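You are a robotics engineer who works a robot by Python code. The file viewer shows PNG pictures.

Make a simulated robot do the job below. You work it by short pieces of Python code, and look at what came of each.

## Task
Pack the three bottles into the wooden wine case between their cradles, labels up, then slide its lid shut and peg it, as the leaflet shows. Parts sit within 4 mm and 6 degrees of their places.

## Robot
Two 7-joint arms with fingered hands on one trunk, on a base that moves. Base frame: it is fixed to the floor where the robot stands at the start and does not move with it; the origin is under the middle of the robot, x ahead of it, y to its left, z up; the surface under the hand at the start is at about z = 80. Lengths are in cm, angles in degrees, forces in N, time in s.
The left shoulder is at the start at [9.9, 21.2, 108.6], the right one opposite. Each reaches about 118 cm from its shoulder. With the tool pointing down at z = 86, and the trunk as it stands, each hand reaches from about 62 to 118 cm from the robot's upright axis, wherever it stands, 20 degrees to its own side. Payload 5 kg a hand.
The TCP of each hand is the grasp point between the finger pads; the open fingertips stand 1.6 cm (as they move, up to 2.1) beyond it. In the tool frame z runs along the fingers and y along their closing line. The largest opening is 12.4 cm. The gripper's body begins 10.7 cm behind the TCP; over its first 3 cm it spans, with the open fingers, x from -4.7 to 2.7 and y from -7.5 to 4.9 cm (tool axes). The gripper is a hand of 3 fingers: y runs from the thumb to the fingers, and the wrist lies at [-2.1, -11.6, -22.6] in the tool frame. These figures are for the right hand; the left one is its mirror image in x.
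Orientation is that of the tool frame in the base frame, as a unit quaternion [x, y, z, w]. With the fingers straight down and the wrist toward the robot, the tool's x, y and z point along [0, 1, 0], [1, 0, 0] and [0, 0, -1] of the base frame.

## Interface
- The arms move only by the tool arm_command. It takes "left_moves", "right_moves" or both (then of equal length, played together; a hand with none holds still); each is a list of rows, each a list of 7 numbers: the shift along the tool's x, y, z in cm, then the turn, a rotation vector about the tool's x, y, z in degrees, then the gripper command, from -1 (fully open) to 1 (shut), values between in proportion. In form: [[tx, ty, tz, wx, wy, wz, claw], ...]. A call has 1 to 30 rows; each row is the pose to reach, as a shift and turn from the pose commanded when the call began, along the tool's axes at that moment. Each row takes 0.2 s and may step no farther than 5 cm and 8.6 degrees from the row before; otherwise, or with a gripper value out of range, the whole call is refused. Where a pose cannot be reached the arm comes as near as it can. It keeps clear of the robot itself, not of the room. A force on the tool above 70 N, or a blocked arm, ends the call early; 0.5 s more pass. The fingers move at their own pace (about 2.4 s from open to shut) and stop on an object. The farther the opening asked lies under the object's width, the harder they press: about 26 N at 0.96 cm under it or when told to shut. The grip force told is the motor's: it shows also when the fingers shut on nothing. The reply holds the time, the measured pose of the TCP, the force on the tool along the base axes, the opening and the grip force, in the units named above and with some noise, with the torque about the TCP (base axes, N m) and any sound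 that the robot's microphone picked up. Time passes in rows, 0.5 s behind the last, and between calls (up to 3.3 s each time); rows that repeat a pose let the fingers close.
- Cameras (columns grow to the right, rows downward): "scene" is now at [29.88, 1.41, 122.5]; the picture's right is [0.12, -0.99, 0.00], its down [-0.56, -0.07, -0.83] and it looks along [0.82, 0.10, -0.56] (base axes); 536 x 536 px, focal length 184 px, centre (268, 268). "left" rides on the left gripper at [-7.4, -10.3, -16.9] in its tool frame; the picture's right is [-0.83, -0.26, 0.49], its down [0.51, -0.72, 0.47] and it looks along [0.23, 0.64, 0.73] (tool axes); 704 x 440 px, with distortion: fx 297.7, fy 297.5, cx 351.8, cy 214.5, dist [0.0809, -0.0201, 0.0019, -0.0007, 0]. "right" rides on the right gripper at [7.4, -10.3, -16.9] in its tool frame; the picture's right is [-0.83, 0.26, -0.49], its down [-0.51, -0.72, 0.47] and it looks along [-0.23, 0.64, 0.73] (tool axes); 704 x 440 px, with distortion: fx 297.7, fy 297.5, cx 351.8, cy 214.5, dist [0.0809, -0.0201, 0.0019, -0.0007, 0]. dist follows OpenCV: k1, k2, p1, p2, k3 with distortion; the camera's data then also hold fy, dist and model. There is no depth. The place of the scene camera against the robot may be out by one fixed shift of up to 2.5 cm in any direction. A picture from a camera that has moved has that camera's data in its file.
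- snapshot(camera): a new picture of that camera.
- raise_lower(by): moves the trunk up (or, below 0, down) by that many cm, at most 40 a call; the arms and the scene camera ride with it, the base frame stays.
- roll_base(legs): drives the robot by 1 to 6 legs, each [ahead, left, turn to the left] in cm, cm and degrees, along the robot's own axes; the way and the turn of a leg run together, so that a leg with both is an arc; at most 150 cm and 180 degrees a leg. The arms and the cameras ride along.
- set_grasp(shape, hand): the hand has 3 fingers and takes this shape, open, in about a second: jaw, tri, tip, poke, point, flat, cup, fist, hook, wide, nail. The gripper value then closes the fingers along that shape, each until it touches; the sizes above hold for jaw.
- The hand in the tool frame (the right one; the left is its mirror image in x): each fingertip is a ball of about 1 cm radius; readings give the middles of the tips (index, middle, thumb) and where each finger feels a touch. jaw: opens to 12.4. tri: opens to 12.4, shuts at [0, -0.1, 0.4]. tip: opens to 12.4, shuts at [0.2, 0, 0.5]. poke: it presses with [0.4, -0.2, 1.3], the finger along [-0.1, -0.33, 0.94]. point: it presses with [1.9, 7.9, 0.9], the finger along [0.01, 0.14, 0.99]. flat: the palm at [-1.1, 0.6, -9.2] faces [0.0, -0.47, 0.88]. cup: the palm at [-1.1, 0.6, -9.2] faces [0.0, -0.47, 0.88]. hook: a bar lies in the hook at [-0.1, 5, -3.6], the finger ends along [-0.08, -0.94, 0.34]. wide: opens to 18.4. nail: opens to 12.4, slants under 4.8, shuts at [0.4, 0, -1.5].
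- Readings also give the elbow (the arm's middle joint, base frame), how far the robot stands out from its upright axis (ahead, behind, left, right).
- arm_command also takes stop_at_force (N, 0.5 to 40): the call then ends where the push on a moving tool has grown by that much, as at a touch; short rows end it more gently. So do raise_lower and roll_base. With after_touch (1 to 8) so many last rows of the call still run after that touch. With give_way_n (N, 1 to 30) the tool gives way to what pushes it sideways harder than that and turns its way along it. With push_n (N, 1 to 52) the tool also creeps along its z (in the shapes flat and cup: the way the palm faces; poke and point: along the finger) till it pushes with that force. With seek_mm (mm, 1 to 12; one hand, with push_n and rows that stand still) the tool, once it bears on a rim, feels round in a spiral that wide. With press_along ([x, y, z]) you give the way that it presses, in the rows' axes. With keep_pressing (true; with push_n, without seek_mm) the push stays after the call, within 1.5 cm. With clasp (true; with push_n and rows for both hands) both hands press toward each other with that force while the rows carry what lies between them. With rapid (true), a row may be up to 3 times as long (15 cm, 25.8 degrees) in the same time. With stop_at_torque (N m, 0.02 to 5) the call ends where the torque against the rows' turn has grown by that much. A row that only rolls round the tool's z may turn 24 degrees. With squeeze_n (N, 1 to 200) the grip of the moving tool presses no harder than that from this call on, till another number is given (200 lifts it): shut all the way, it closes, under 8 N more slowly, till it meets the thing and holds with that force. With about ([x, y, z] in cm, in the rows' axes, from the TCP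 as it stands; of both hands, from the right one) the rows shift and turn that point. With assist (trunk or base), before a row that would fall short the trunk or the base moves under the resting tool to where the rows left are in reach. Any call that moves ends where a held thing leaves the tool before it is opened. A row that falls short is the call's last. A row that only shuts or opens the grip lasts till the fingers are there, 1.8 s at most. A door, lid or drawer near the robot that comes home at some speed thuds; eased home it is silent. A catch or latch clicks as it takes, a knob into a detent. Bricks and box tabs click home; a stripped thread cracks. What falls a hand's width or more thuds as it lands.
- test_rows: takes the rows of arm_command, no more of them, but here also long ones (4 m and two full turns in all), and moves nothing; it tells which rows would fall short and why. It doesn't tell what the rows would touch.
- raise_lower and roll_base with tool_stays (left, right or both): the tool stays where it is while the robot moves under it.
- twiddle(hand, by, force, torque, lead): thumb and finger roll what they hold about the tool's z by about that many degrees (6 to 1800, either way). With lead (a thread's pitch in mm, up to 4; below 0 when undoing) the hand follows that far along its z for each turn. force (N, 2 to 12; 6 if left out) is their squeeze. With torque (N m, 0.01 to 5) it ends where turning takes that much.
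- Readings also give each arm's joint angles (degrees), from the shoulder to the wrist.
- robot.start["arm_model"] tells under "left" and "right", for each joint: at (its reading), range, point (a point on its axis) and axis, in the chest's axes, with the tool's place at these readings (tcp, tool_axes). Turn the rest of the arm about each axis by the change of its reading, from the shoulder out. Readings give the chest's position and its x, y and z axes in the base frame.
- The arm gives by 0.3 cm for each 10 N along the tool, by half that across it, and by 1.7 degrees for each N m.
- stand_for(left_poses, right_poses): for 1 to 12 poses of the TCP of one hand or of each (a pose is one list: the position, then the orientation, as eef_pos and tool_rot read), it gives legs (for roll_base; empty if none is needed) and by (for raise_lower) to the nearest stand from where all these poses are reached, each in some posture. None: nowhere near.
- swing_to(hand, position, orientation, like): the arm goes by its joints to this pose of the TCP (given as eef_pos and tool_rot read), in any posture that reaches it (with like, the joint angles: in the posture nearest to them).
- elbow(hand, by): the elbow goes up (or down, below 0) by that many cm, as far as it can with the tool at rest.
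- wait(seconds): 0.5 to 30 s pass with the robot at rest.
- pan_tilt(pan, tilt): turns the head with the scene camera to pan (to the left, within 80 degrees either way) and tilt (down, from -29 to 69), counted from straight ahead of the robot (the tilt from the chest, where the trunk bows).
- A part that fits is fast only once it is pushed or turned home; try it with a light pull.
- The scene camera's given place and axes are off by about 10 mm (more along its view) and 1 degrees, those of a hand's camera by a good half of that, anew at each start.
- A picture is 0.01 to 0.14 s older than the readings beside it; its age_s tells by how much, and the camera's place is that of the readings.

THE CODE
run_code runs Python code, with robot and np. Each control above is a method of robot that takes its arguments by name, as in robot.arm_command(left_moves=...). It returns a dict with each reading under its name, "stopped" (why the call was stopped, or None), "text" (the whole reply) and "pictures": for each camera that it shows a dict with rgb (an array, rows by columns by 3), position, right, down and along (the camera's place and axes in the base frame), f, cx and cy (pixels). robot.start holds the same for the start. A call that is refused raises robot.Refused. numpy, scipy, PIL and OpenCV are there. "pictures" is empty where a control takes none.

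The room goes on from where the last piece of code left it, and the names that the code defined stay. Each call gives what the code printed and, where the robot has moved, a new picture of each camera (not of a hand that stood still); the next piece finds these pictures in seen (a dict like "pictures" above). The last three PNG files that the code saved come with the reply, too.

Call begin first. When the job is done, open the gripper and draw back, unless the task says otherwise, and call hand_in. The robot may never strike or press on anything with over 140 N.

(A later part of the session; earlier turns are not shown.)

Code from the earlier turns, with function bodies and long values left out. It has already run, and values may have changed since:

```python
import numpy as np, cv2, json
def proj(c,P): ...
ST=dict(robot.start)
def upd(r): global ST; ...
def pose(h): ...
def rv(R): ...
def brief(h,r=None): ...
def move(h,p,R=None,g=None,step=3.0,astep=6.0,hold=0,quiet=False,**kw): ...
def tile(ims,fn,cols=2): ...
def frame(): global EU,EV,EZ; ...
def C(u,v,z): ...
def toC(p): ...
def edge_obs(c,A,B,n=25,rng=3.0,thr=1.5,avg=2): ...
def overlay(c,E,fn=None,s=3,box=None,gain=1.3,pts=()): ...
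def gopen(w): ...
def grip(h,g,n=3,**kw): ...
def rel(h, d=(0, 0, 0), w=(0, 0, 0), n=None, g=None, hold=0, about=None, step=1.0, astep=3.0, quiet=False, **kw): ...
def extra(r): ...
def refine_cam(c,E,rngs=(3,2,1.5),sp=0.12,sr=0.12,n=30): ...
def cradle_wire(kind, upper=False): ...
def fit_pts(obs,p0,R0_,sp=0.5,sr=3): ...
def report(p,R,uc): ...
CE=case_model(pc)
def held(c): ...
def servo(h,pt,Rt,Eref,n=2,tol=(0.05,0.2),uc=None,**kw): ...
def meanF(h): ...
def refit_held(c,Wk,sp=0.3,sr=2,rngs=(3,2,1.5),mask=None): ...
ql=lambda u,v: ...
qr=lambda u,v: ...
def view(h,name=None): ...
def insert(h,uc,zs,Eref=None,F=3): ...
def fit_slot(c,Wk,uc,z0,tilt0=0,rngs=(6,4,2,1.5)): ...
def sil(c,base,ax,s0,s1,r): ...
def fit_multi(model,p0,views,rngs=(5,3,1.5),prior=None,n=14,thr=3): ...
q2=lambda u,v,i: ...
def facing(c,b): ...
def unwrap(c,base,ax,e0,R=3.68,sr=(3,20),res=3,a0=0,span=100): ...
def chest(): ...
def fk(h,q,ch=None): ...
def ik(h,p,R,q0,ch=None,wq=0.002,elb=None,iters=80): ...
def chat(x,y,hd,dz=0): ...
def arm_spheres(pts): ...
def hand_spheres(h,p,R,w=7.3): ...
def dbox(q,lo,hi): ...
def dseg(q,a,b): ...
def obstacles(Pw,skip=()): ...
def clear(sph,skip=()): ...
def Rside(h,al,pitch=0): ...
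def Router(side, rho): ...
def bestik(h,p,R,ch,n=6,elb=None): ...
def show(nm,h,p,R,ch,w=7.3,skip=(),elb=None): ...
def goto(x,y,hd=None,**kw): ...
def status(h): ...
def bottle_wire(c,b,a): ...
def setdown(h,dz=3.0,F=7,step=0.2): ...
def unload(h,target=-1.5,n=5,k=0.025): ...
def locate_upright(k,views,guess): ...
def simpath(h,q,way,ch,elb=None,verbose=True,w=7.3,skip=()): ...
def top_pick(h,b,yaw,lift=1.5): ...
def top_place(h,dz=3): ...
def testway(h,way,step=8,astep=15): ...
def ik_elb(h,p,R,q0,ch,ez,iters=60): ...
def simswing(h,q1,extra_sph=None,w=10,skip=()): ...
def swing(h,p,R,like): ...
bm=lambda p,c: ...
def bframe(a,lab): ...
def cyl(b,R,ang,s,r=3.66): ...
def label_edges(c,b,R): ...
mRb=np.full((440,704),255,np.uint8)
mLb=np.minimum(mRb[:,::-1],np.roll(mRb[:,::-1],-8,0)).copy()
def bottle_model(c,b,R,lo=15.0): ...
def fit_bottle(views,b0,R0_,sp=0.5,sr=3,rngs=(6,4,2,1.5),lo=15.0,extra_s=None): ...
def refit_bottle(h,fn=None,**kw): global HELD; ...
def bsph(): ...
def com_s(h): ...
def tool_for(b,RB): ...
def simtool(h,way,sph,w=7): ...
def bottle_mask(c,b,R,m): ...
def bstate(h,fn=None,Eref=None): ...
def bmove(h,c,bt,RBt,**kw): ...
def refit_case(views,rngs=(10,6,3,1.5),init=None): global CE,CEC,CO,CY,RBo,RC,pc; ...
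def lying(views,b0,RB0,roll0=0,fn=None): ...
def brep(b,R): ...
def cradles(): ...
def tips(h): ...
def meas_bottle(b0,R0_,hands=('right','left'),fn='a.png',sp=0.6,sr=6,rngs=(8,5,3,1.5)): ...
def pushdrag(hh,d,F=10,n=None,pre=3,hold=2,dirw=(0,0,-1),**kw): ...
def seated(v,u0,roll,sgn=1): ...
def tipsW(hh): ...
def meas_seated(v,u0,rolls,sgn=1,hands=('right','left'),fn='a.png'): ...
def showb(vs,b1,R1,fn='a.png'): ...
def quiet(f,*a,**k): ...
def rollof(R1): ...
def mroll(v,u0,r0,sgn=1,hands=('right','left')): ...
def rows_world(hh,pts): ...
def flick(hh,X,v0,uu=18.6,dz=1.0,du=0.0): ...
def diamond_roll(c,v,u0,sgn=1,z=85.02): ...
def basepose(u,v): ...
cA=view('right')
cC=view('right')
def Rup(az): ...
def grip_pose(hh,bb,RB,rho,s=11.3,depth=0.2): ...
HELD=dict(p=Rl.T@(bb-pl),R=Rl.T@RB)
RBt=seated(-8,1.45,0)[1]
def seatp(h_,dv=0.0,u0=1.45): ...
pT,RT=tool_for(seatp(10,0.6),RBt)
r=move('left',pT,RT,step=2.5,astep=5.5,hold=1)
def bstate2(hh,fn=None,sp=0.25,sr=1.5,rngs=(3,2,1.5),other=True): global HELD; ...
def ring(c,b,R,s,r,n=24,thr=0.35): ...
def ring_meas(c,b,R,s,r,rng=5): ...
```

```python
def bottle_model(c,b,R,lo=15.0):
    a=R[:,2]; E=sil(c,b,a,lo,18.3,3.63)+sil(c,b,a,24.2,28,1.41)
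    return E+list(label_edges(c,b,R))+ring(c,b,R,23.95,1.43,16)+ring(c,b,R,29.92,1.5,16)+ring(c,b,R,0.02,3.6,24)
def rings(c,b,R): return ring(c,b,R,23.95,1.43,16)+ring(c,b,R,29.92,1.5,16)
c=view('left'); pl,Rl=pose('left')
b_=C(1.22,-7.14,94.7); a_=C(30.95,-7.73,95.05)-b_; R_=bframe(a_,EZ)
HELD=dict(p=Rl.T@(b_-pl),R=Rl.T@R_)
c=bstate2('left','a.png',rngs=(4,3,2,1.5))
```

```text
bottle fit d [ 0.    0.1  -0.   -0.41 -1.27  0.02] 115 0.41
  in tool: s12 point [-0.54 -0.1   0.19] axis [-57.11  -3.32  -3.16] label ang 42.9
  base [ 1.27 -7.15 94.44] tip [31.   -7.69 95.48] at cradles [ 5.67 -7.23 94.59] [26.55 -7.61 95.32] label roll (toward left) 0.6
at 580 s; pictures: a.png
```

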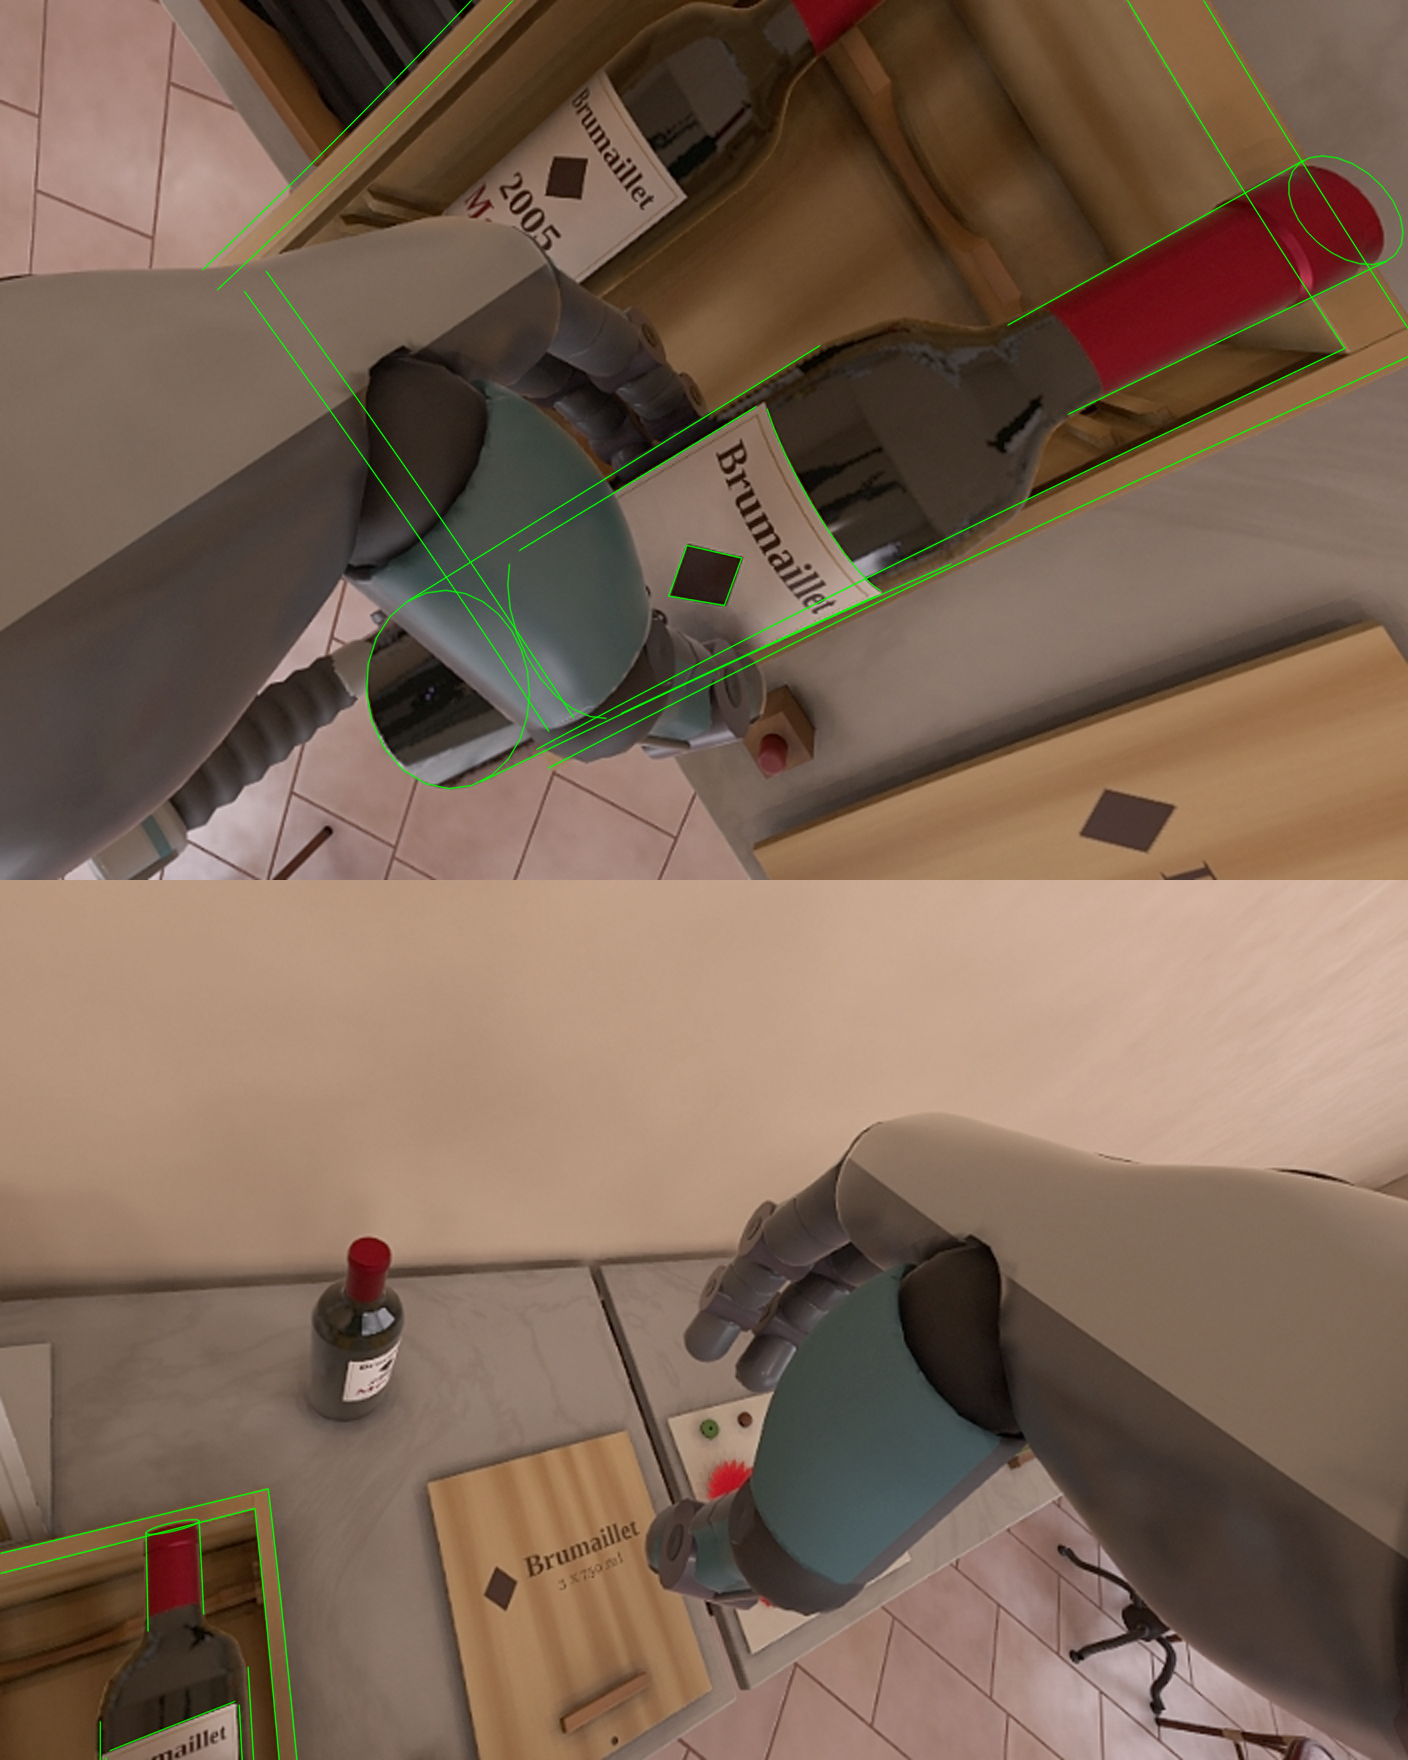

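```python
b_=C(1.25,-7.15,94.58); a_=C(30.97,-7.7,95.22)-b_; R_=bframe(a_,EZ+0.01*EV)
HELD=dict(p=Rl.T@(b_-pl),R=Rl.T@R_)
def bgo(hh,bt,RBt,**kw):
    p,Rt=pose(hh); b=p+Rt@HELD['p']; R=Rt@HELD['R']; m=b+12*R[:,2]; mt=bt+12*RBt[:,2]
    kw.setdefault('step',1.0); kw.setdefault('astep',1.5)
    return rel(hh,mt-m,rv(RBt@R.T),about=m,**kw)
r=bgo('left',seatp(9.3,0.7,1.42),RBt,hold=1)
r=bgo('left',seatp(3.5,0.6,1.42),RBt,step=0.5,hold=2,stop_at_force=4); print(meanF('left'),ST['left_touch'])
c=bstate2('left','a.png',sr=0.7); status('left')
```

```text
left t 580.8 p [67.74  5.39 94.44] F [0.3, 0.2, -11.0] T [0.01, 0.01, -0.01] open 6.01 gf 26.0 stop: None
left t 583.8 p [67.44  5.35 88.7 ] F [0.7, 0.5, -12.3] T [0.01, -0.04, -0.01] open 6.01 gf 26.1 stop: None
[0.11, -0.16, -12.09] [[-1.19, 3.37, 0.38], [1.24, 3.5, 0.42], [0.44, -3.56, 0.45]]
bottle fit d [-0.09  0.06 -0.03 -0.06 -0.99 -0.5 ] 113 0.27
  in tool: s12 point [-0.47 -0.08  0.24] axis [-57.08  -3.87  -3.08] label ang 42.7
  base [ 1.25 -7.18 88.28] tip [30.99 -7.54 88.96] at cradles [ 5.65 -7.23 88.38] [26.54 -7.49 88.86] label roll (toward left) 0.4
left q [59.6, 16.5, -56.1, 94.0, 53.4, -102.8, 149.4] elbow [35.54, 42.78, 103.25] arm clr (np.float64(9.38), 'caseL', 4)
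at 584 s; pictures: scene, left, a.png
```

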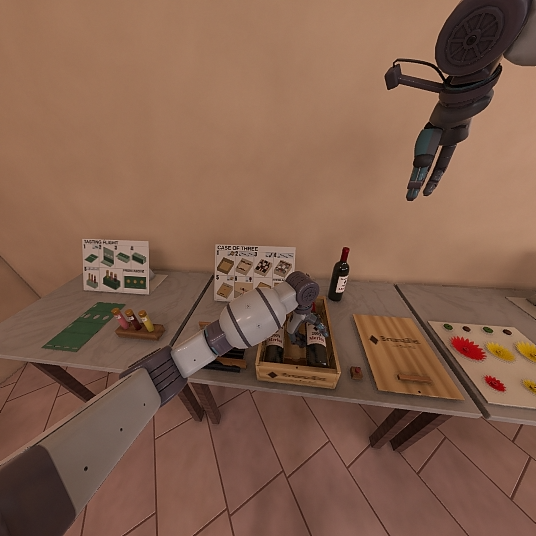

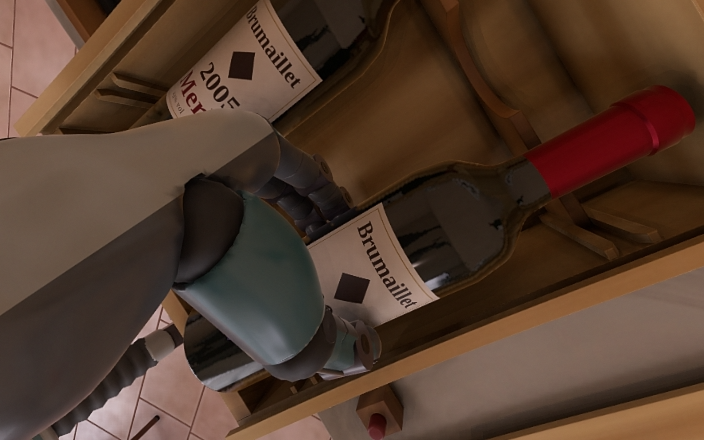

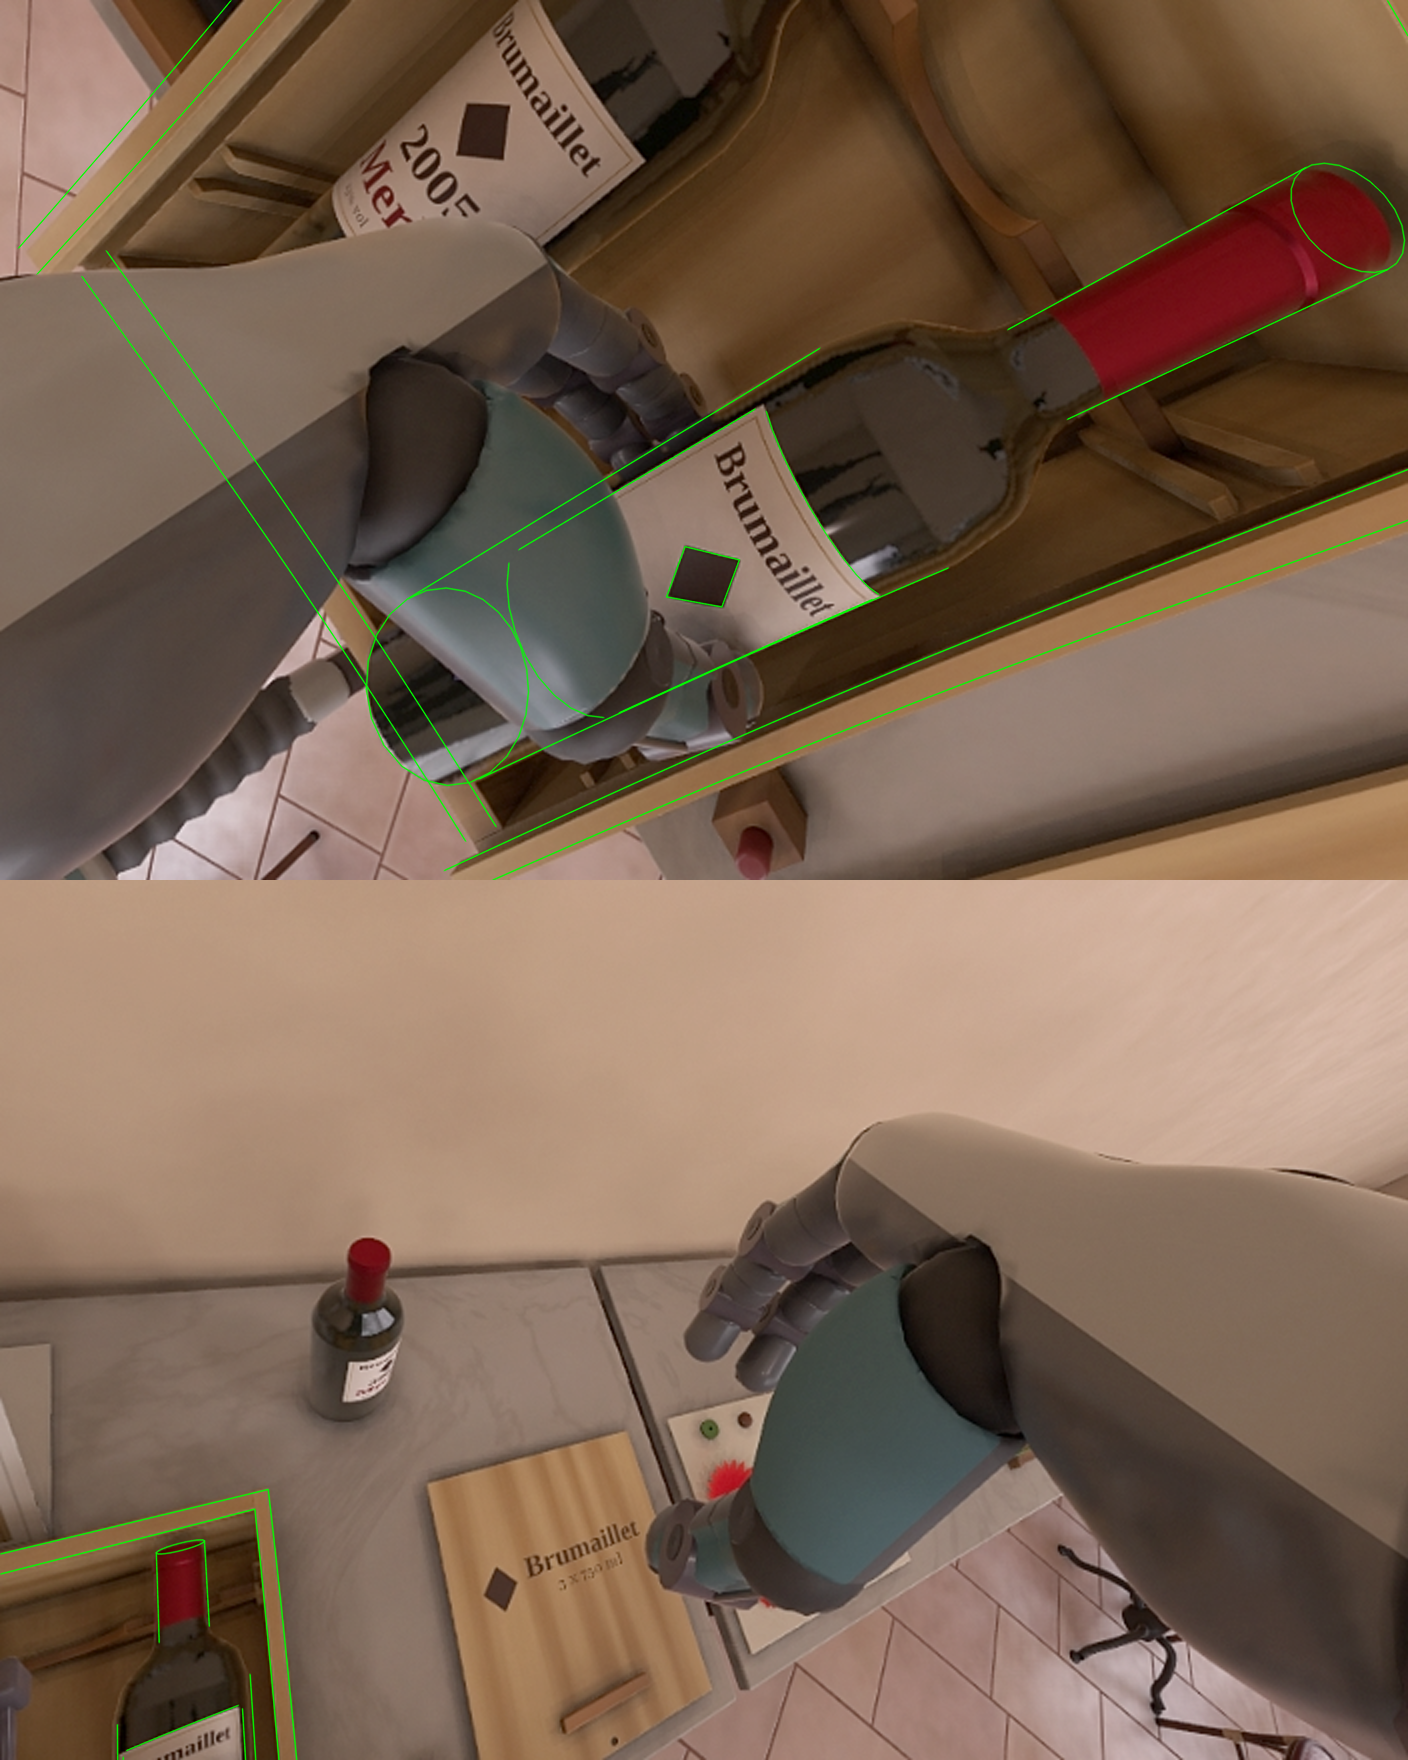

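```python
pl,Rl=pose('left')
b_=C(1.25,-7.18,88.38); a_=C(30.99,-7.56,88.8)-b_; R_=bframe(a_,EZ+0.008*EV)
HELD=dict(p=Rl.T@(b_-pl),R=Rl.T@R_)
r=bgo('left',seatp(1.6,0.25,1.42),RBt,step=0.4,hold=2,stop_at_force=4); print(meanF('left'),ST['left_touch'],ST['left_ft_torque'])
assert not r['stopped']
r=rel('left',[0,0,-1.8]-0.12*EV,step=0.2,stop_at_force=4); r=upd(robot.wait(seconds=0.5)); print(meanF('left'),ST['left_touch'],ST['left_ft_torque'])
c=bstate2('left','a.png',sr=0.7); print(tipsW('left'))
```

```text
left t 585.6 p [67.69  4.97 86.81] F [-0.8, -0.2, -11.4] T [0.04, -0.04, 0.02] open 6.01 gf 25.9 stop: None
[-0.03, -0.18, -12.26] [[-1.19, 3.31, 0.43], [1.18, 3.53, 0.45], [0.41, -3.49, 0.45]] [0.04, -0.04, 0.02]
left t 587.9 p [67.56  4.79 85.71] F [-0.8, -1.0, -11.0] T [0.06, -0.24, -0.11] open 5.96 gf 26.0 stop: stopped in row 9 (left hand): the force on the tool changed by as much as was asked; the commanded pose now lies on the row's line, as far along as the tool got
[0.28, -1.79, -10.25] [[-1.19, 3.26, 0.41], [1.14, 3.47, 0.41], [0.4, -3.52, 0.33]] [0.05, -0.25, -0.14]
bottle fit d [-0.09  0.02  0.31  0.82 -0.99  0.48] 110 0.31
  in tool: s12 point [-0.35 -0.25 -0.01] axis [-57.03  -3.97  -3.86] label ang 43.3
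  base [ 1.18 -7.98 85.54] tip [30.92 -7.75 86.38] at cradles [ 5.58 -7.94 85.67] [26.47 -7.79 86.25] label roll (toward left) -0.7
[[ 13.97  -5.1   82.61]
 [ 11.42  -4.99  82.6 ]
 [ 12.54 -11.19  88.44]]
at 590 s; pictures: scene, left, a.png
```

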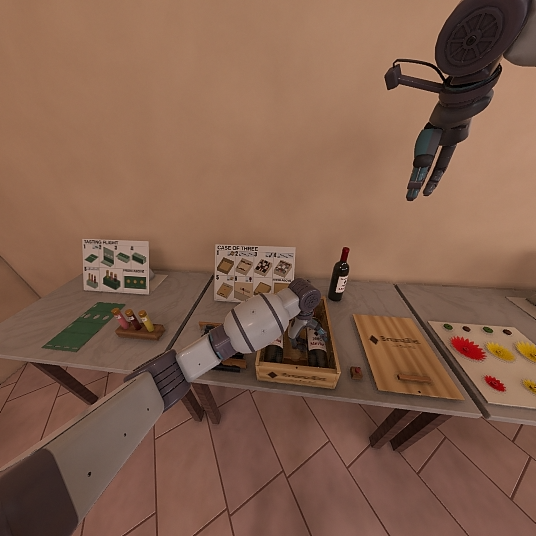

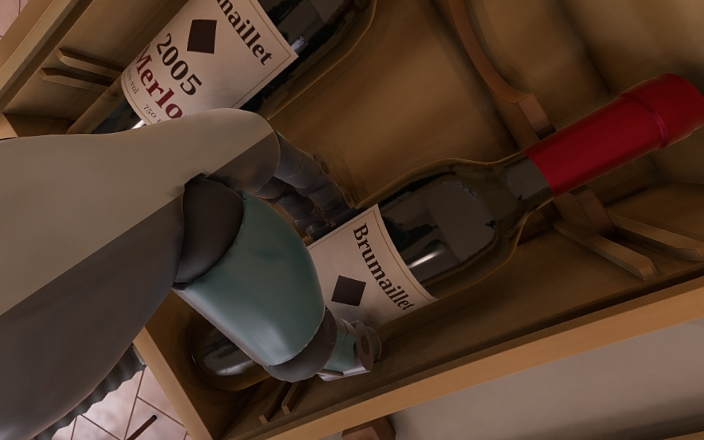

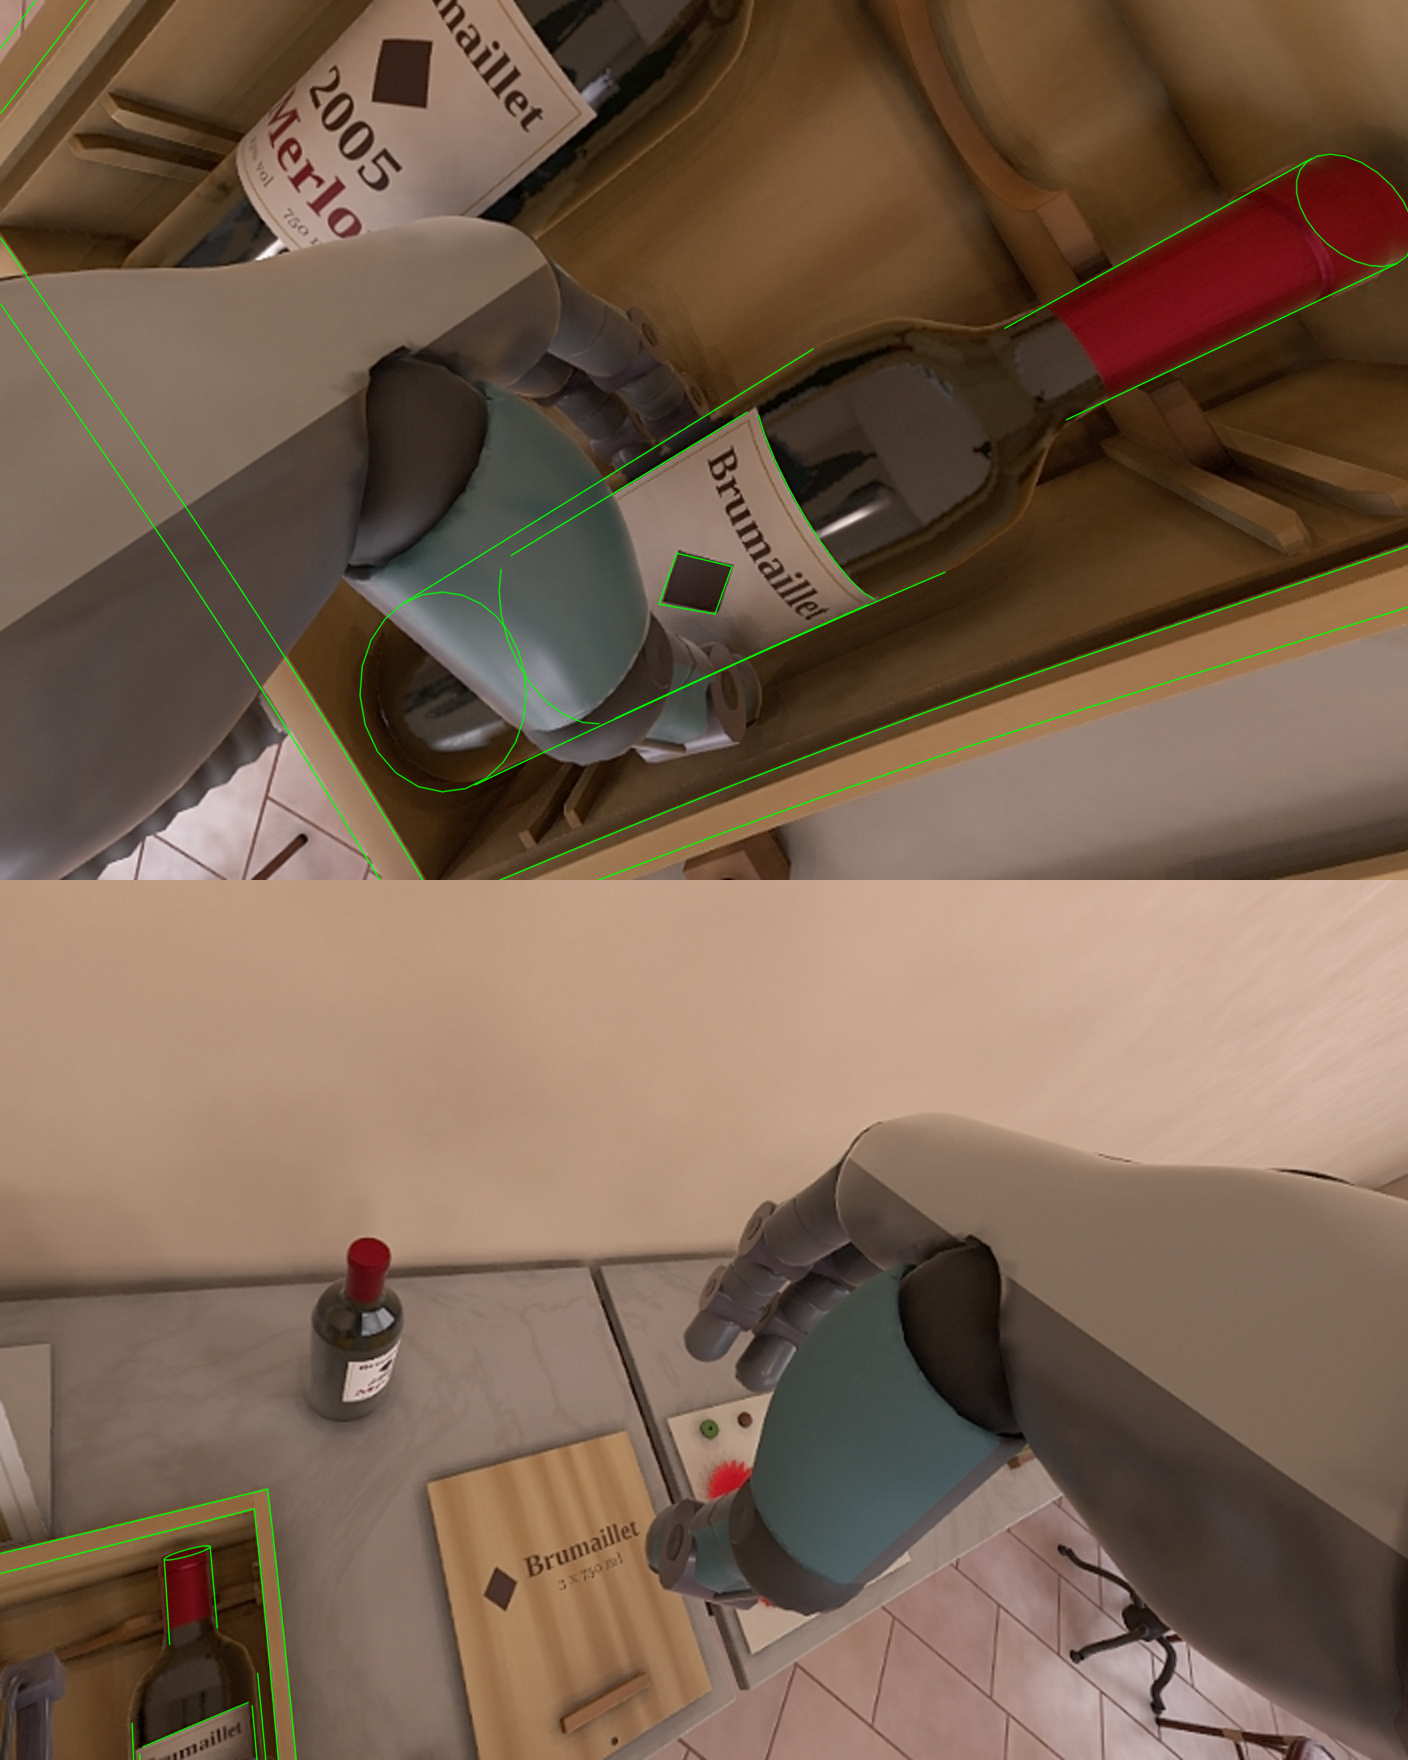

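```python
r=rel('left',-0.06*EV+0.15*EU,w=[0,0,-1.2]+0.6*EV,step=0.2,astep=0.4,hold=3); print(meanF('left'),ST['left_ft_torque'])
r=rel('left',[0,0,-1.2],step=0.15,stop_at_force=4); r=upd(robot.wait(seconds=0.5)); print(meanF('left'),ST['left_touch'],ST['left_ft_torque'])
c=bstate2('left','a.png',sr=0.7); print(tipsW('left'))
```

```text
left t 595.0 p [67.66  4.94 85.7 ] F [-0.9, -1.2, -10.0] T [0.14, -0.37, -0.21] open 6.0 gf 26.3 stop: None
[-0.38, -1.81, -9.49] [0.14, -0.37, -0.21]
left t 596.8 p [67.76  4.91 85.41] F [0.5, -0.8, -12.0] T [0.03, -0.35, -0.19] open 5.99 gf 25.7 stop: stopped in row 5 (left hand): the force on the tool changed by as much as was asked; the commanded pose now lies on the row's line, as far along as the tool got
[-0.94, -0.87, -10.74] [[-1.15, 3.29, 0.38], [1.29, 3.52, 0.45], [0.26, -3.78, 0.52]] [-0.03, -0.19, -0.15]
bottle fit d [-0.    0.06  0.06  0.42  0.07  0.49] 88 0.29
  in tool: s12 point [-0.34 -0.25 -0.1 ] axis [-57.03  -3.6   -4.18] label ang 43.7
  base [ 1.43 -7.65 85.47] tip [31.17 -7.85 85.89] at cradles [ 5.83 -7.68 85.53] [26.72 -7.82 85.83] label roll (toward left) -1.2
[[ 14.05  -5.03  82.26]
 [ 11.63  -4.93  82.4 ]
 [ 13.06 -11.11  88.12]]
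at 599 s; pictures: scene, a.png
```

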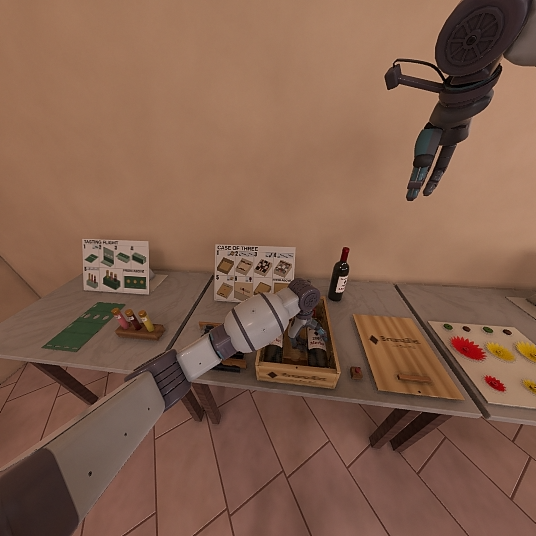

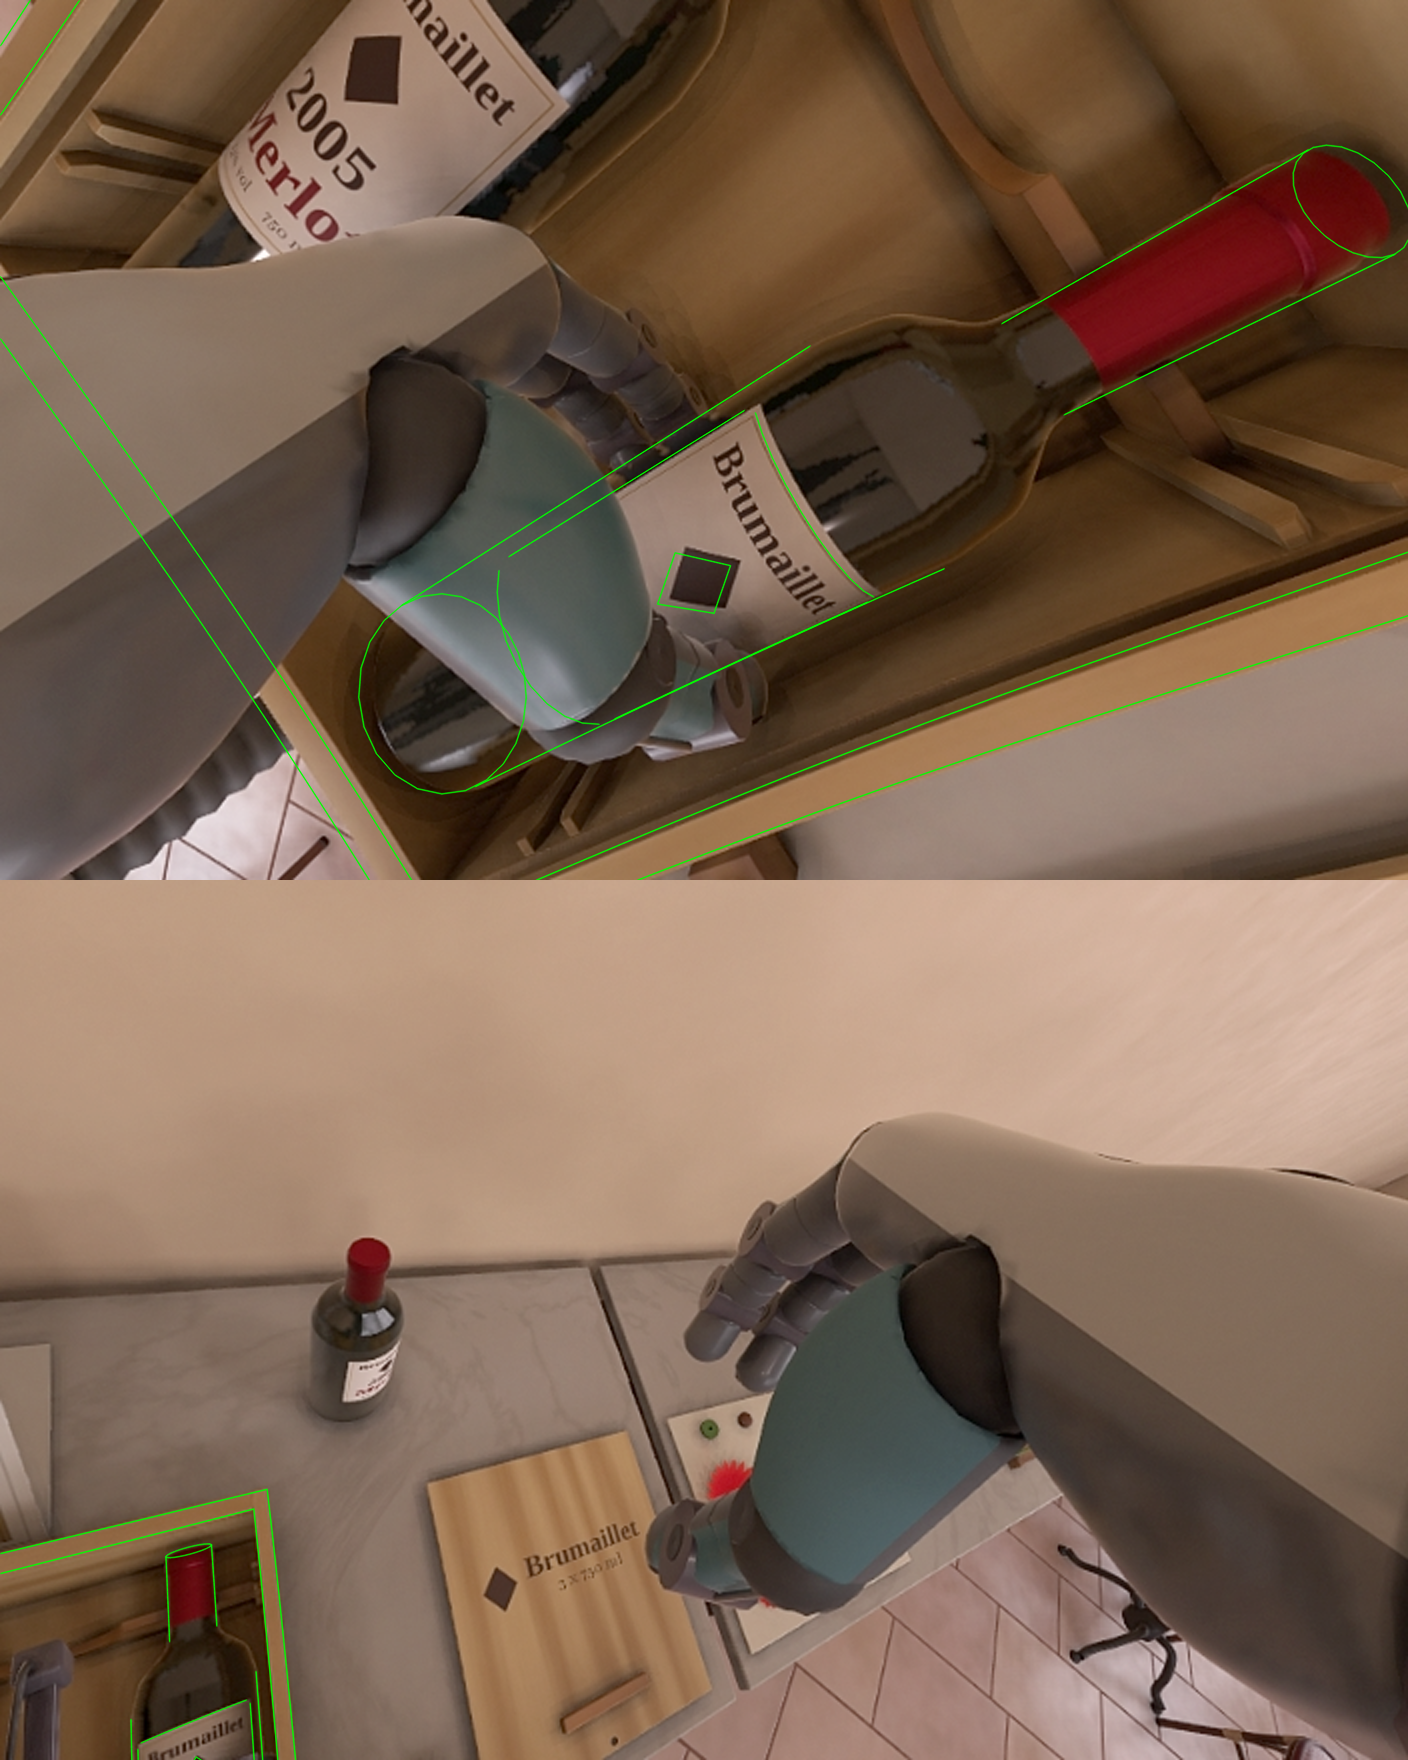

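```python
r=rel('left',-0.15*EV,hold=2,quiet=True); print(meanF('left'),ST['left_ft_torque'],toC(pose('left')[0]))
for i in range(6):
    r=rel('left',[0,0,-0.15],hold=3,quiet=True); print(meanF('left'),ST['left_ft_torque'],toC(pose('left')[0]),ST['left_touch'])
    if meanF('left')[2]>-3: break
c=bstate2('left','a.png',sr=1.0,rngs=(6,4,2,1.5)); print(tipsW('left'))
```

```text
[-0.48, 0.08, -10.12] [-0.1, -0.02, 0.07] [13.13 -7.75 85.4 ]
[0.29, 0.66, -8.63] [-0.18, -0.03, 0.07] [13.18 -7.77 85.43] [[-1.22, 3.26, 0.4], [1.27, 3.5, 0.41], [0.33, -3.83, 0.65]]
[0.77, 1.71, -7.05] [-0.22, -0.14, 0.05] [13.05 -7.73 85.19] [[-1.17, 3.26, 0.42], [1.33, 3.45, 0.39], [0.32, -3.98, 0.64]]
[-0.78, 1.51, -5.15] [-0.22, -0.1, 0.12] [13.05 -7.75 85.16] [[-1.12, 3.37, 0.42], [1.25, 3.52, 0.41], [0.34, -4.04, 0.72]]
[0.24, -0.15, -0.96] [-0.32, -0.04, 0.11] [13.04 -7.72 85.12] [[-1.16, 3.22, 0.42], [1.3, 3.52, 0.45], [0.21, -3.99, 0.77]]
bottle fit d [ 0.05 -0.19 -0.31 -0.8  -0.56  0.33] 115 0.31
  in tool: s12 point [-0.39 -0.18  0.26] axis [-56.98  -3.65  -4.72] label ang 42.8
  base [ 1.46 -8.07 84.89] tip [31.2  -7.88 85.35] at cradles [ 5.86 -8.04 84.95] [26.75 -7.91 85.28] label roll (toward left) 0.2
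[[ 14.05  -5.23  82.  ]
 [ 11.62  -5.06  82.08]
 [ 12.79 -11.17  87.99]]
at 607 s; pictures: scene, a.png
```

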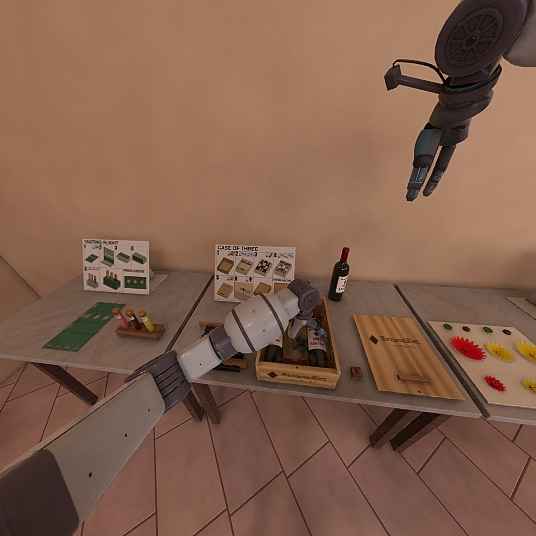

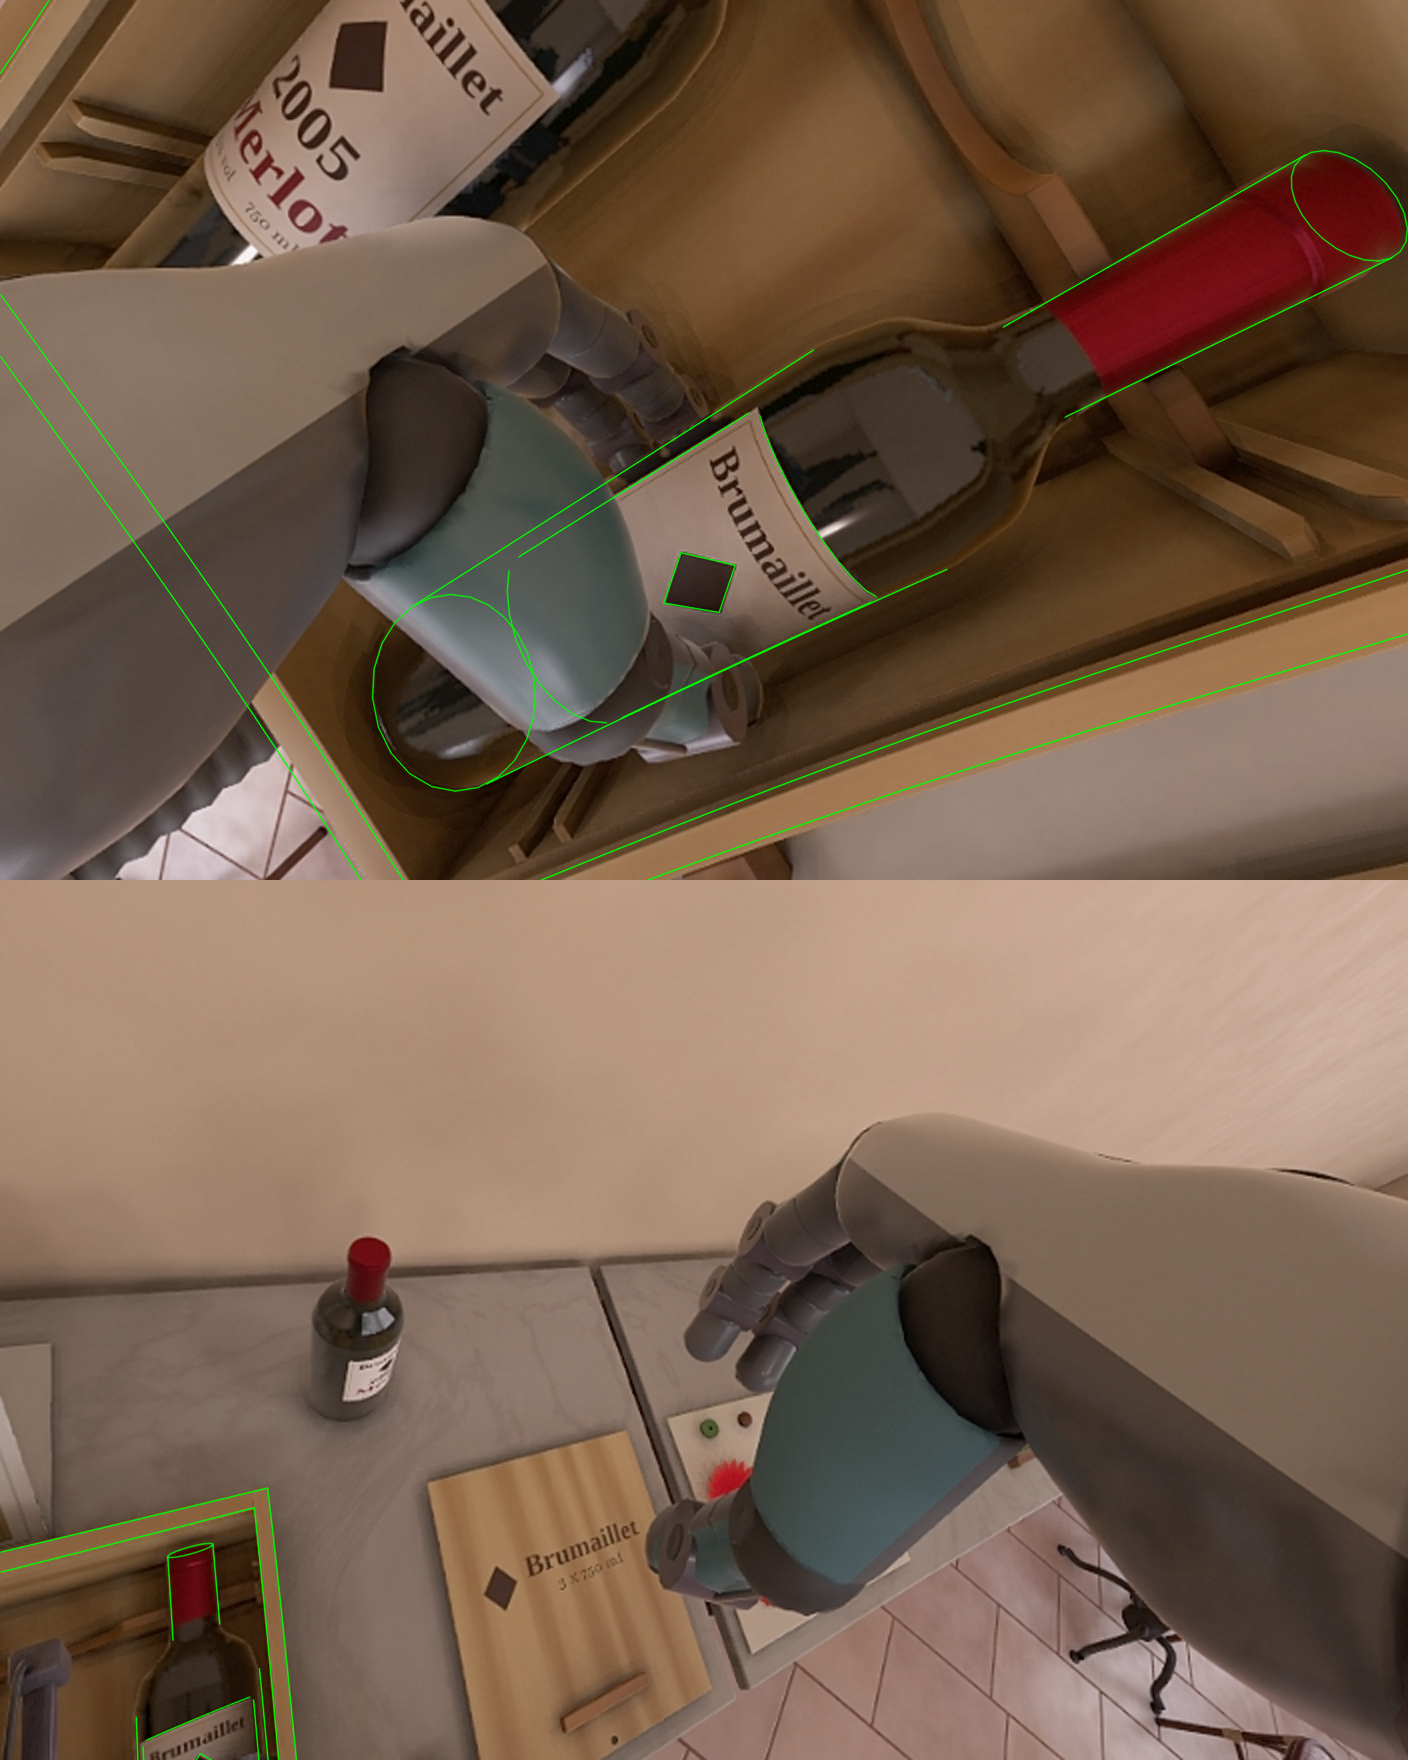

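```python
r=grip('left',gopen(7.1),5); extra(r); brief('left')
print(tipsW('left'))
```

```text
| left_mean force: [-1.56, 2.17, -1.4]
  | left_fingertips: [[-1.18, 4.41, 0.47], [1.19, 4.49, 0.48], [0.35, -4.51, 0.39]]
  | left_touch: [-, -, [-0.02, -4.48, 1.1]]
  | right_mean force: [0.07, 0.09, 0.15]
  | right_fingertips: [[1.34, 3.72, 0.43], [-1.13, 3.61, 0.53], [-0.09, -3.91, 0.31]]
left t 610.9 p [67.76  4.8  85.27] F [-3.2, 3.0, 2.3] T [-0.16, -0.07, -0.06] open 7.0 gf 0.1 stop: None
[[ 13.94  -4.82  81.82]
 [ 11.57  -4.76  81.96]
 [ 12.91 -11.26  88.1 ]]
at 611 s; pictures: scene, left
```

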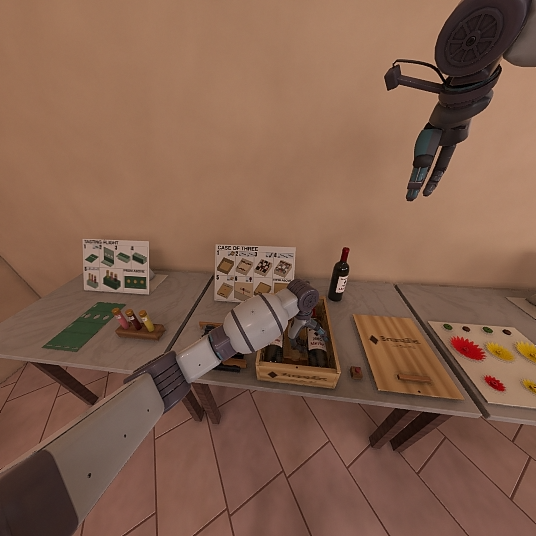

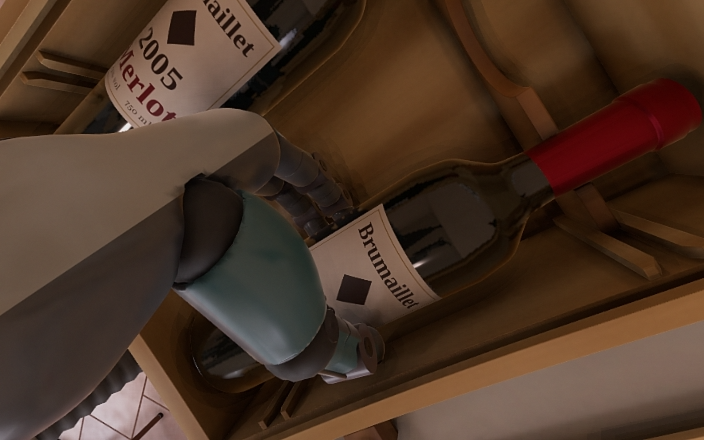

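```python
pl,Rl=pose('left')
r=rel('left',Rl@np.array([0,-0.15,-1.3]),step=0.25,hold=2); print(meanF('left'),ST.get('left_touch') if 'left_touch' in r['text'] else 'no touch')
r=rel('left',Rl@np.array([0,-0.3,-3.5]),g=gopen(8.0),step=0.5,hold=1,stop_at_force=5); print('touch' in r['text'])
r=rel('left',np.array([0,0,3.0])+2*EV,step=1.0,hold=1)
out,vs=meas_seated(-8,1.4,(2,-2)); showb(vs,*out[0])
```

```text
left t 614.3 p [67.76  5.5  85.75] F [0.2, -0.1, -0.1] T [-0.01, 0.01, 0.01] open 7.26 gf 0.0 stop: None
[0.05, -0.06, -0.1] no touch
left t 616.5 p [67.79  7.67 88.68] F [-0.3, 0.3, 0.2] T [0.0, 0.0, -0.01] open 8.13 gf 0.1 stop: None
False
left t 617.8 p [67.45  9.67 91.74] F [-0.4, -0.5, 1.1] T [0.0, 0.02, 0.02] open 8.15 gf 0.0 stop: None
cam refine [-0.04 -0.03 -0.01 -0.03  0.05 -0.  ] 67 med 0.13
cam refine [-0.05 -0.01  0.14  0.03  0.01 -0.  ] 78 med 0.23
bottle fit d [ 0.21 -0.08  0.23  3.63 -1.22  0.87] 138 0.31
  base [ 1.6  -8.28 85.01] tip [31.33 -7.86 85.93] at cradles [ 6.   -8.22 85.14] [26.88 -7.92 85.79] label roll (toward left) -1.4
bottle fit d [ 0.2  -0.08  0.22 -0.26 -1.78  0.78] 137 0.32
  base [ 1.59 -8.27 85.01] tip [31.33 -7.87 85.91] at cradles [ 5.99 -8.21 85.15] [26.88 -7.93 85.77] label roll (toward left) -1.5
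at 618 s; pictures: scene, left, a.png
```

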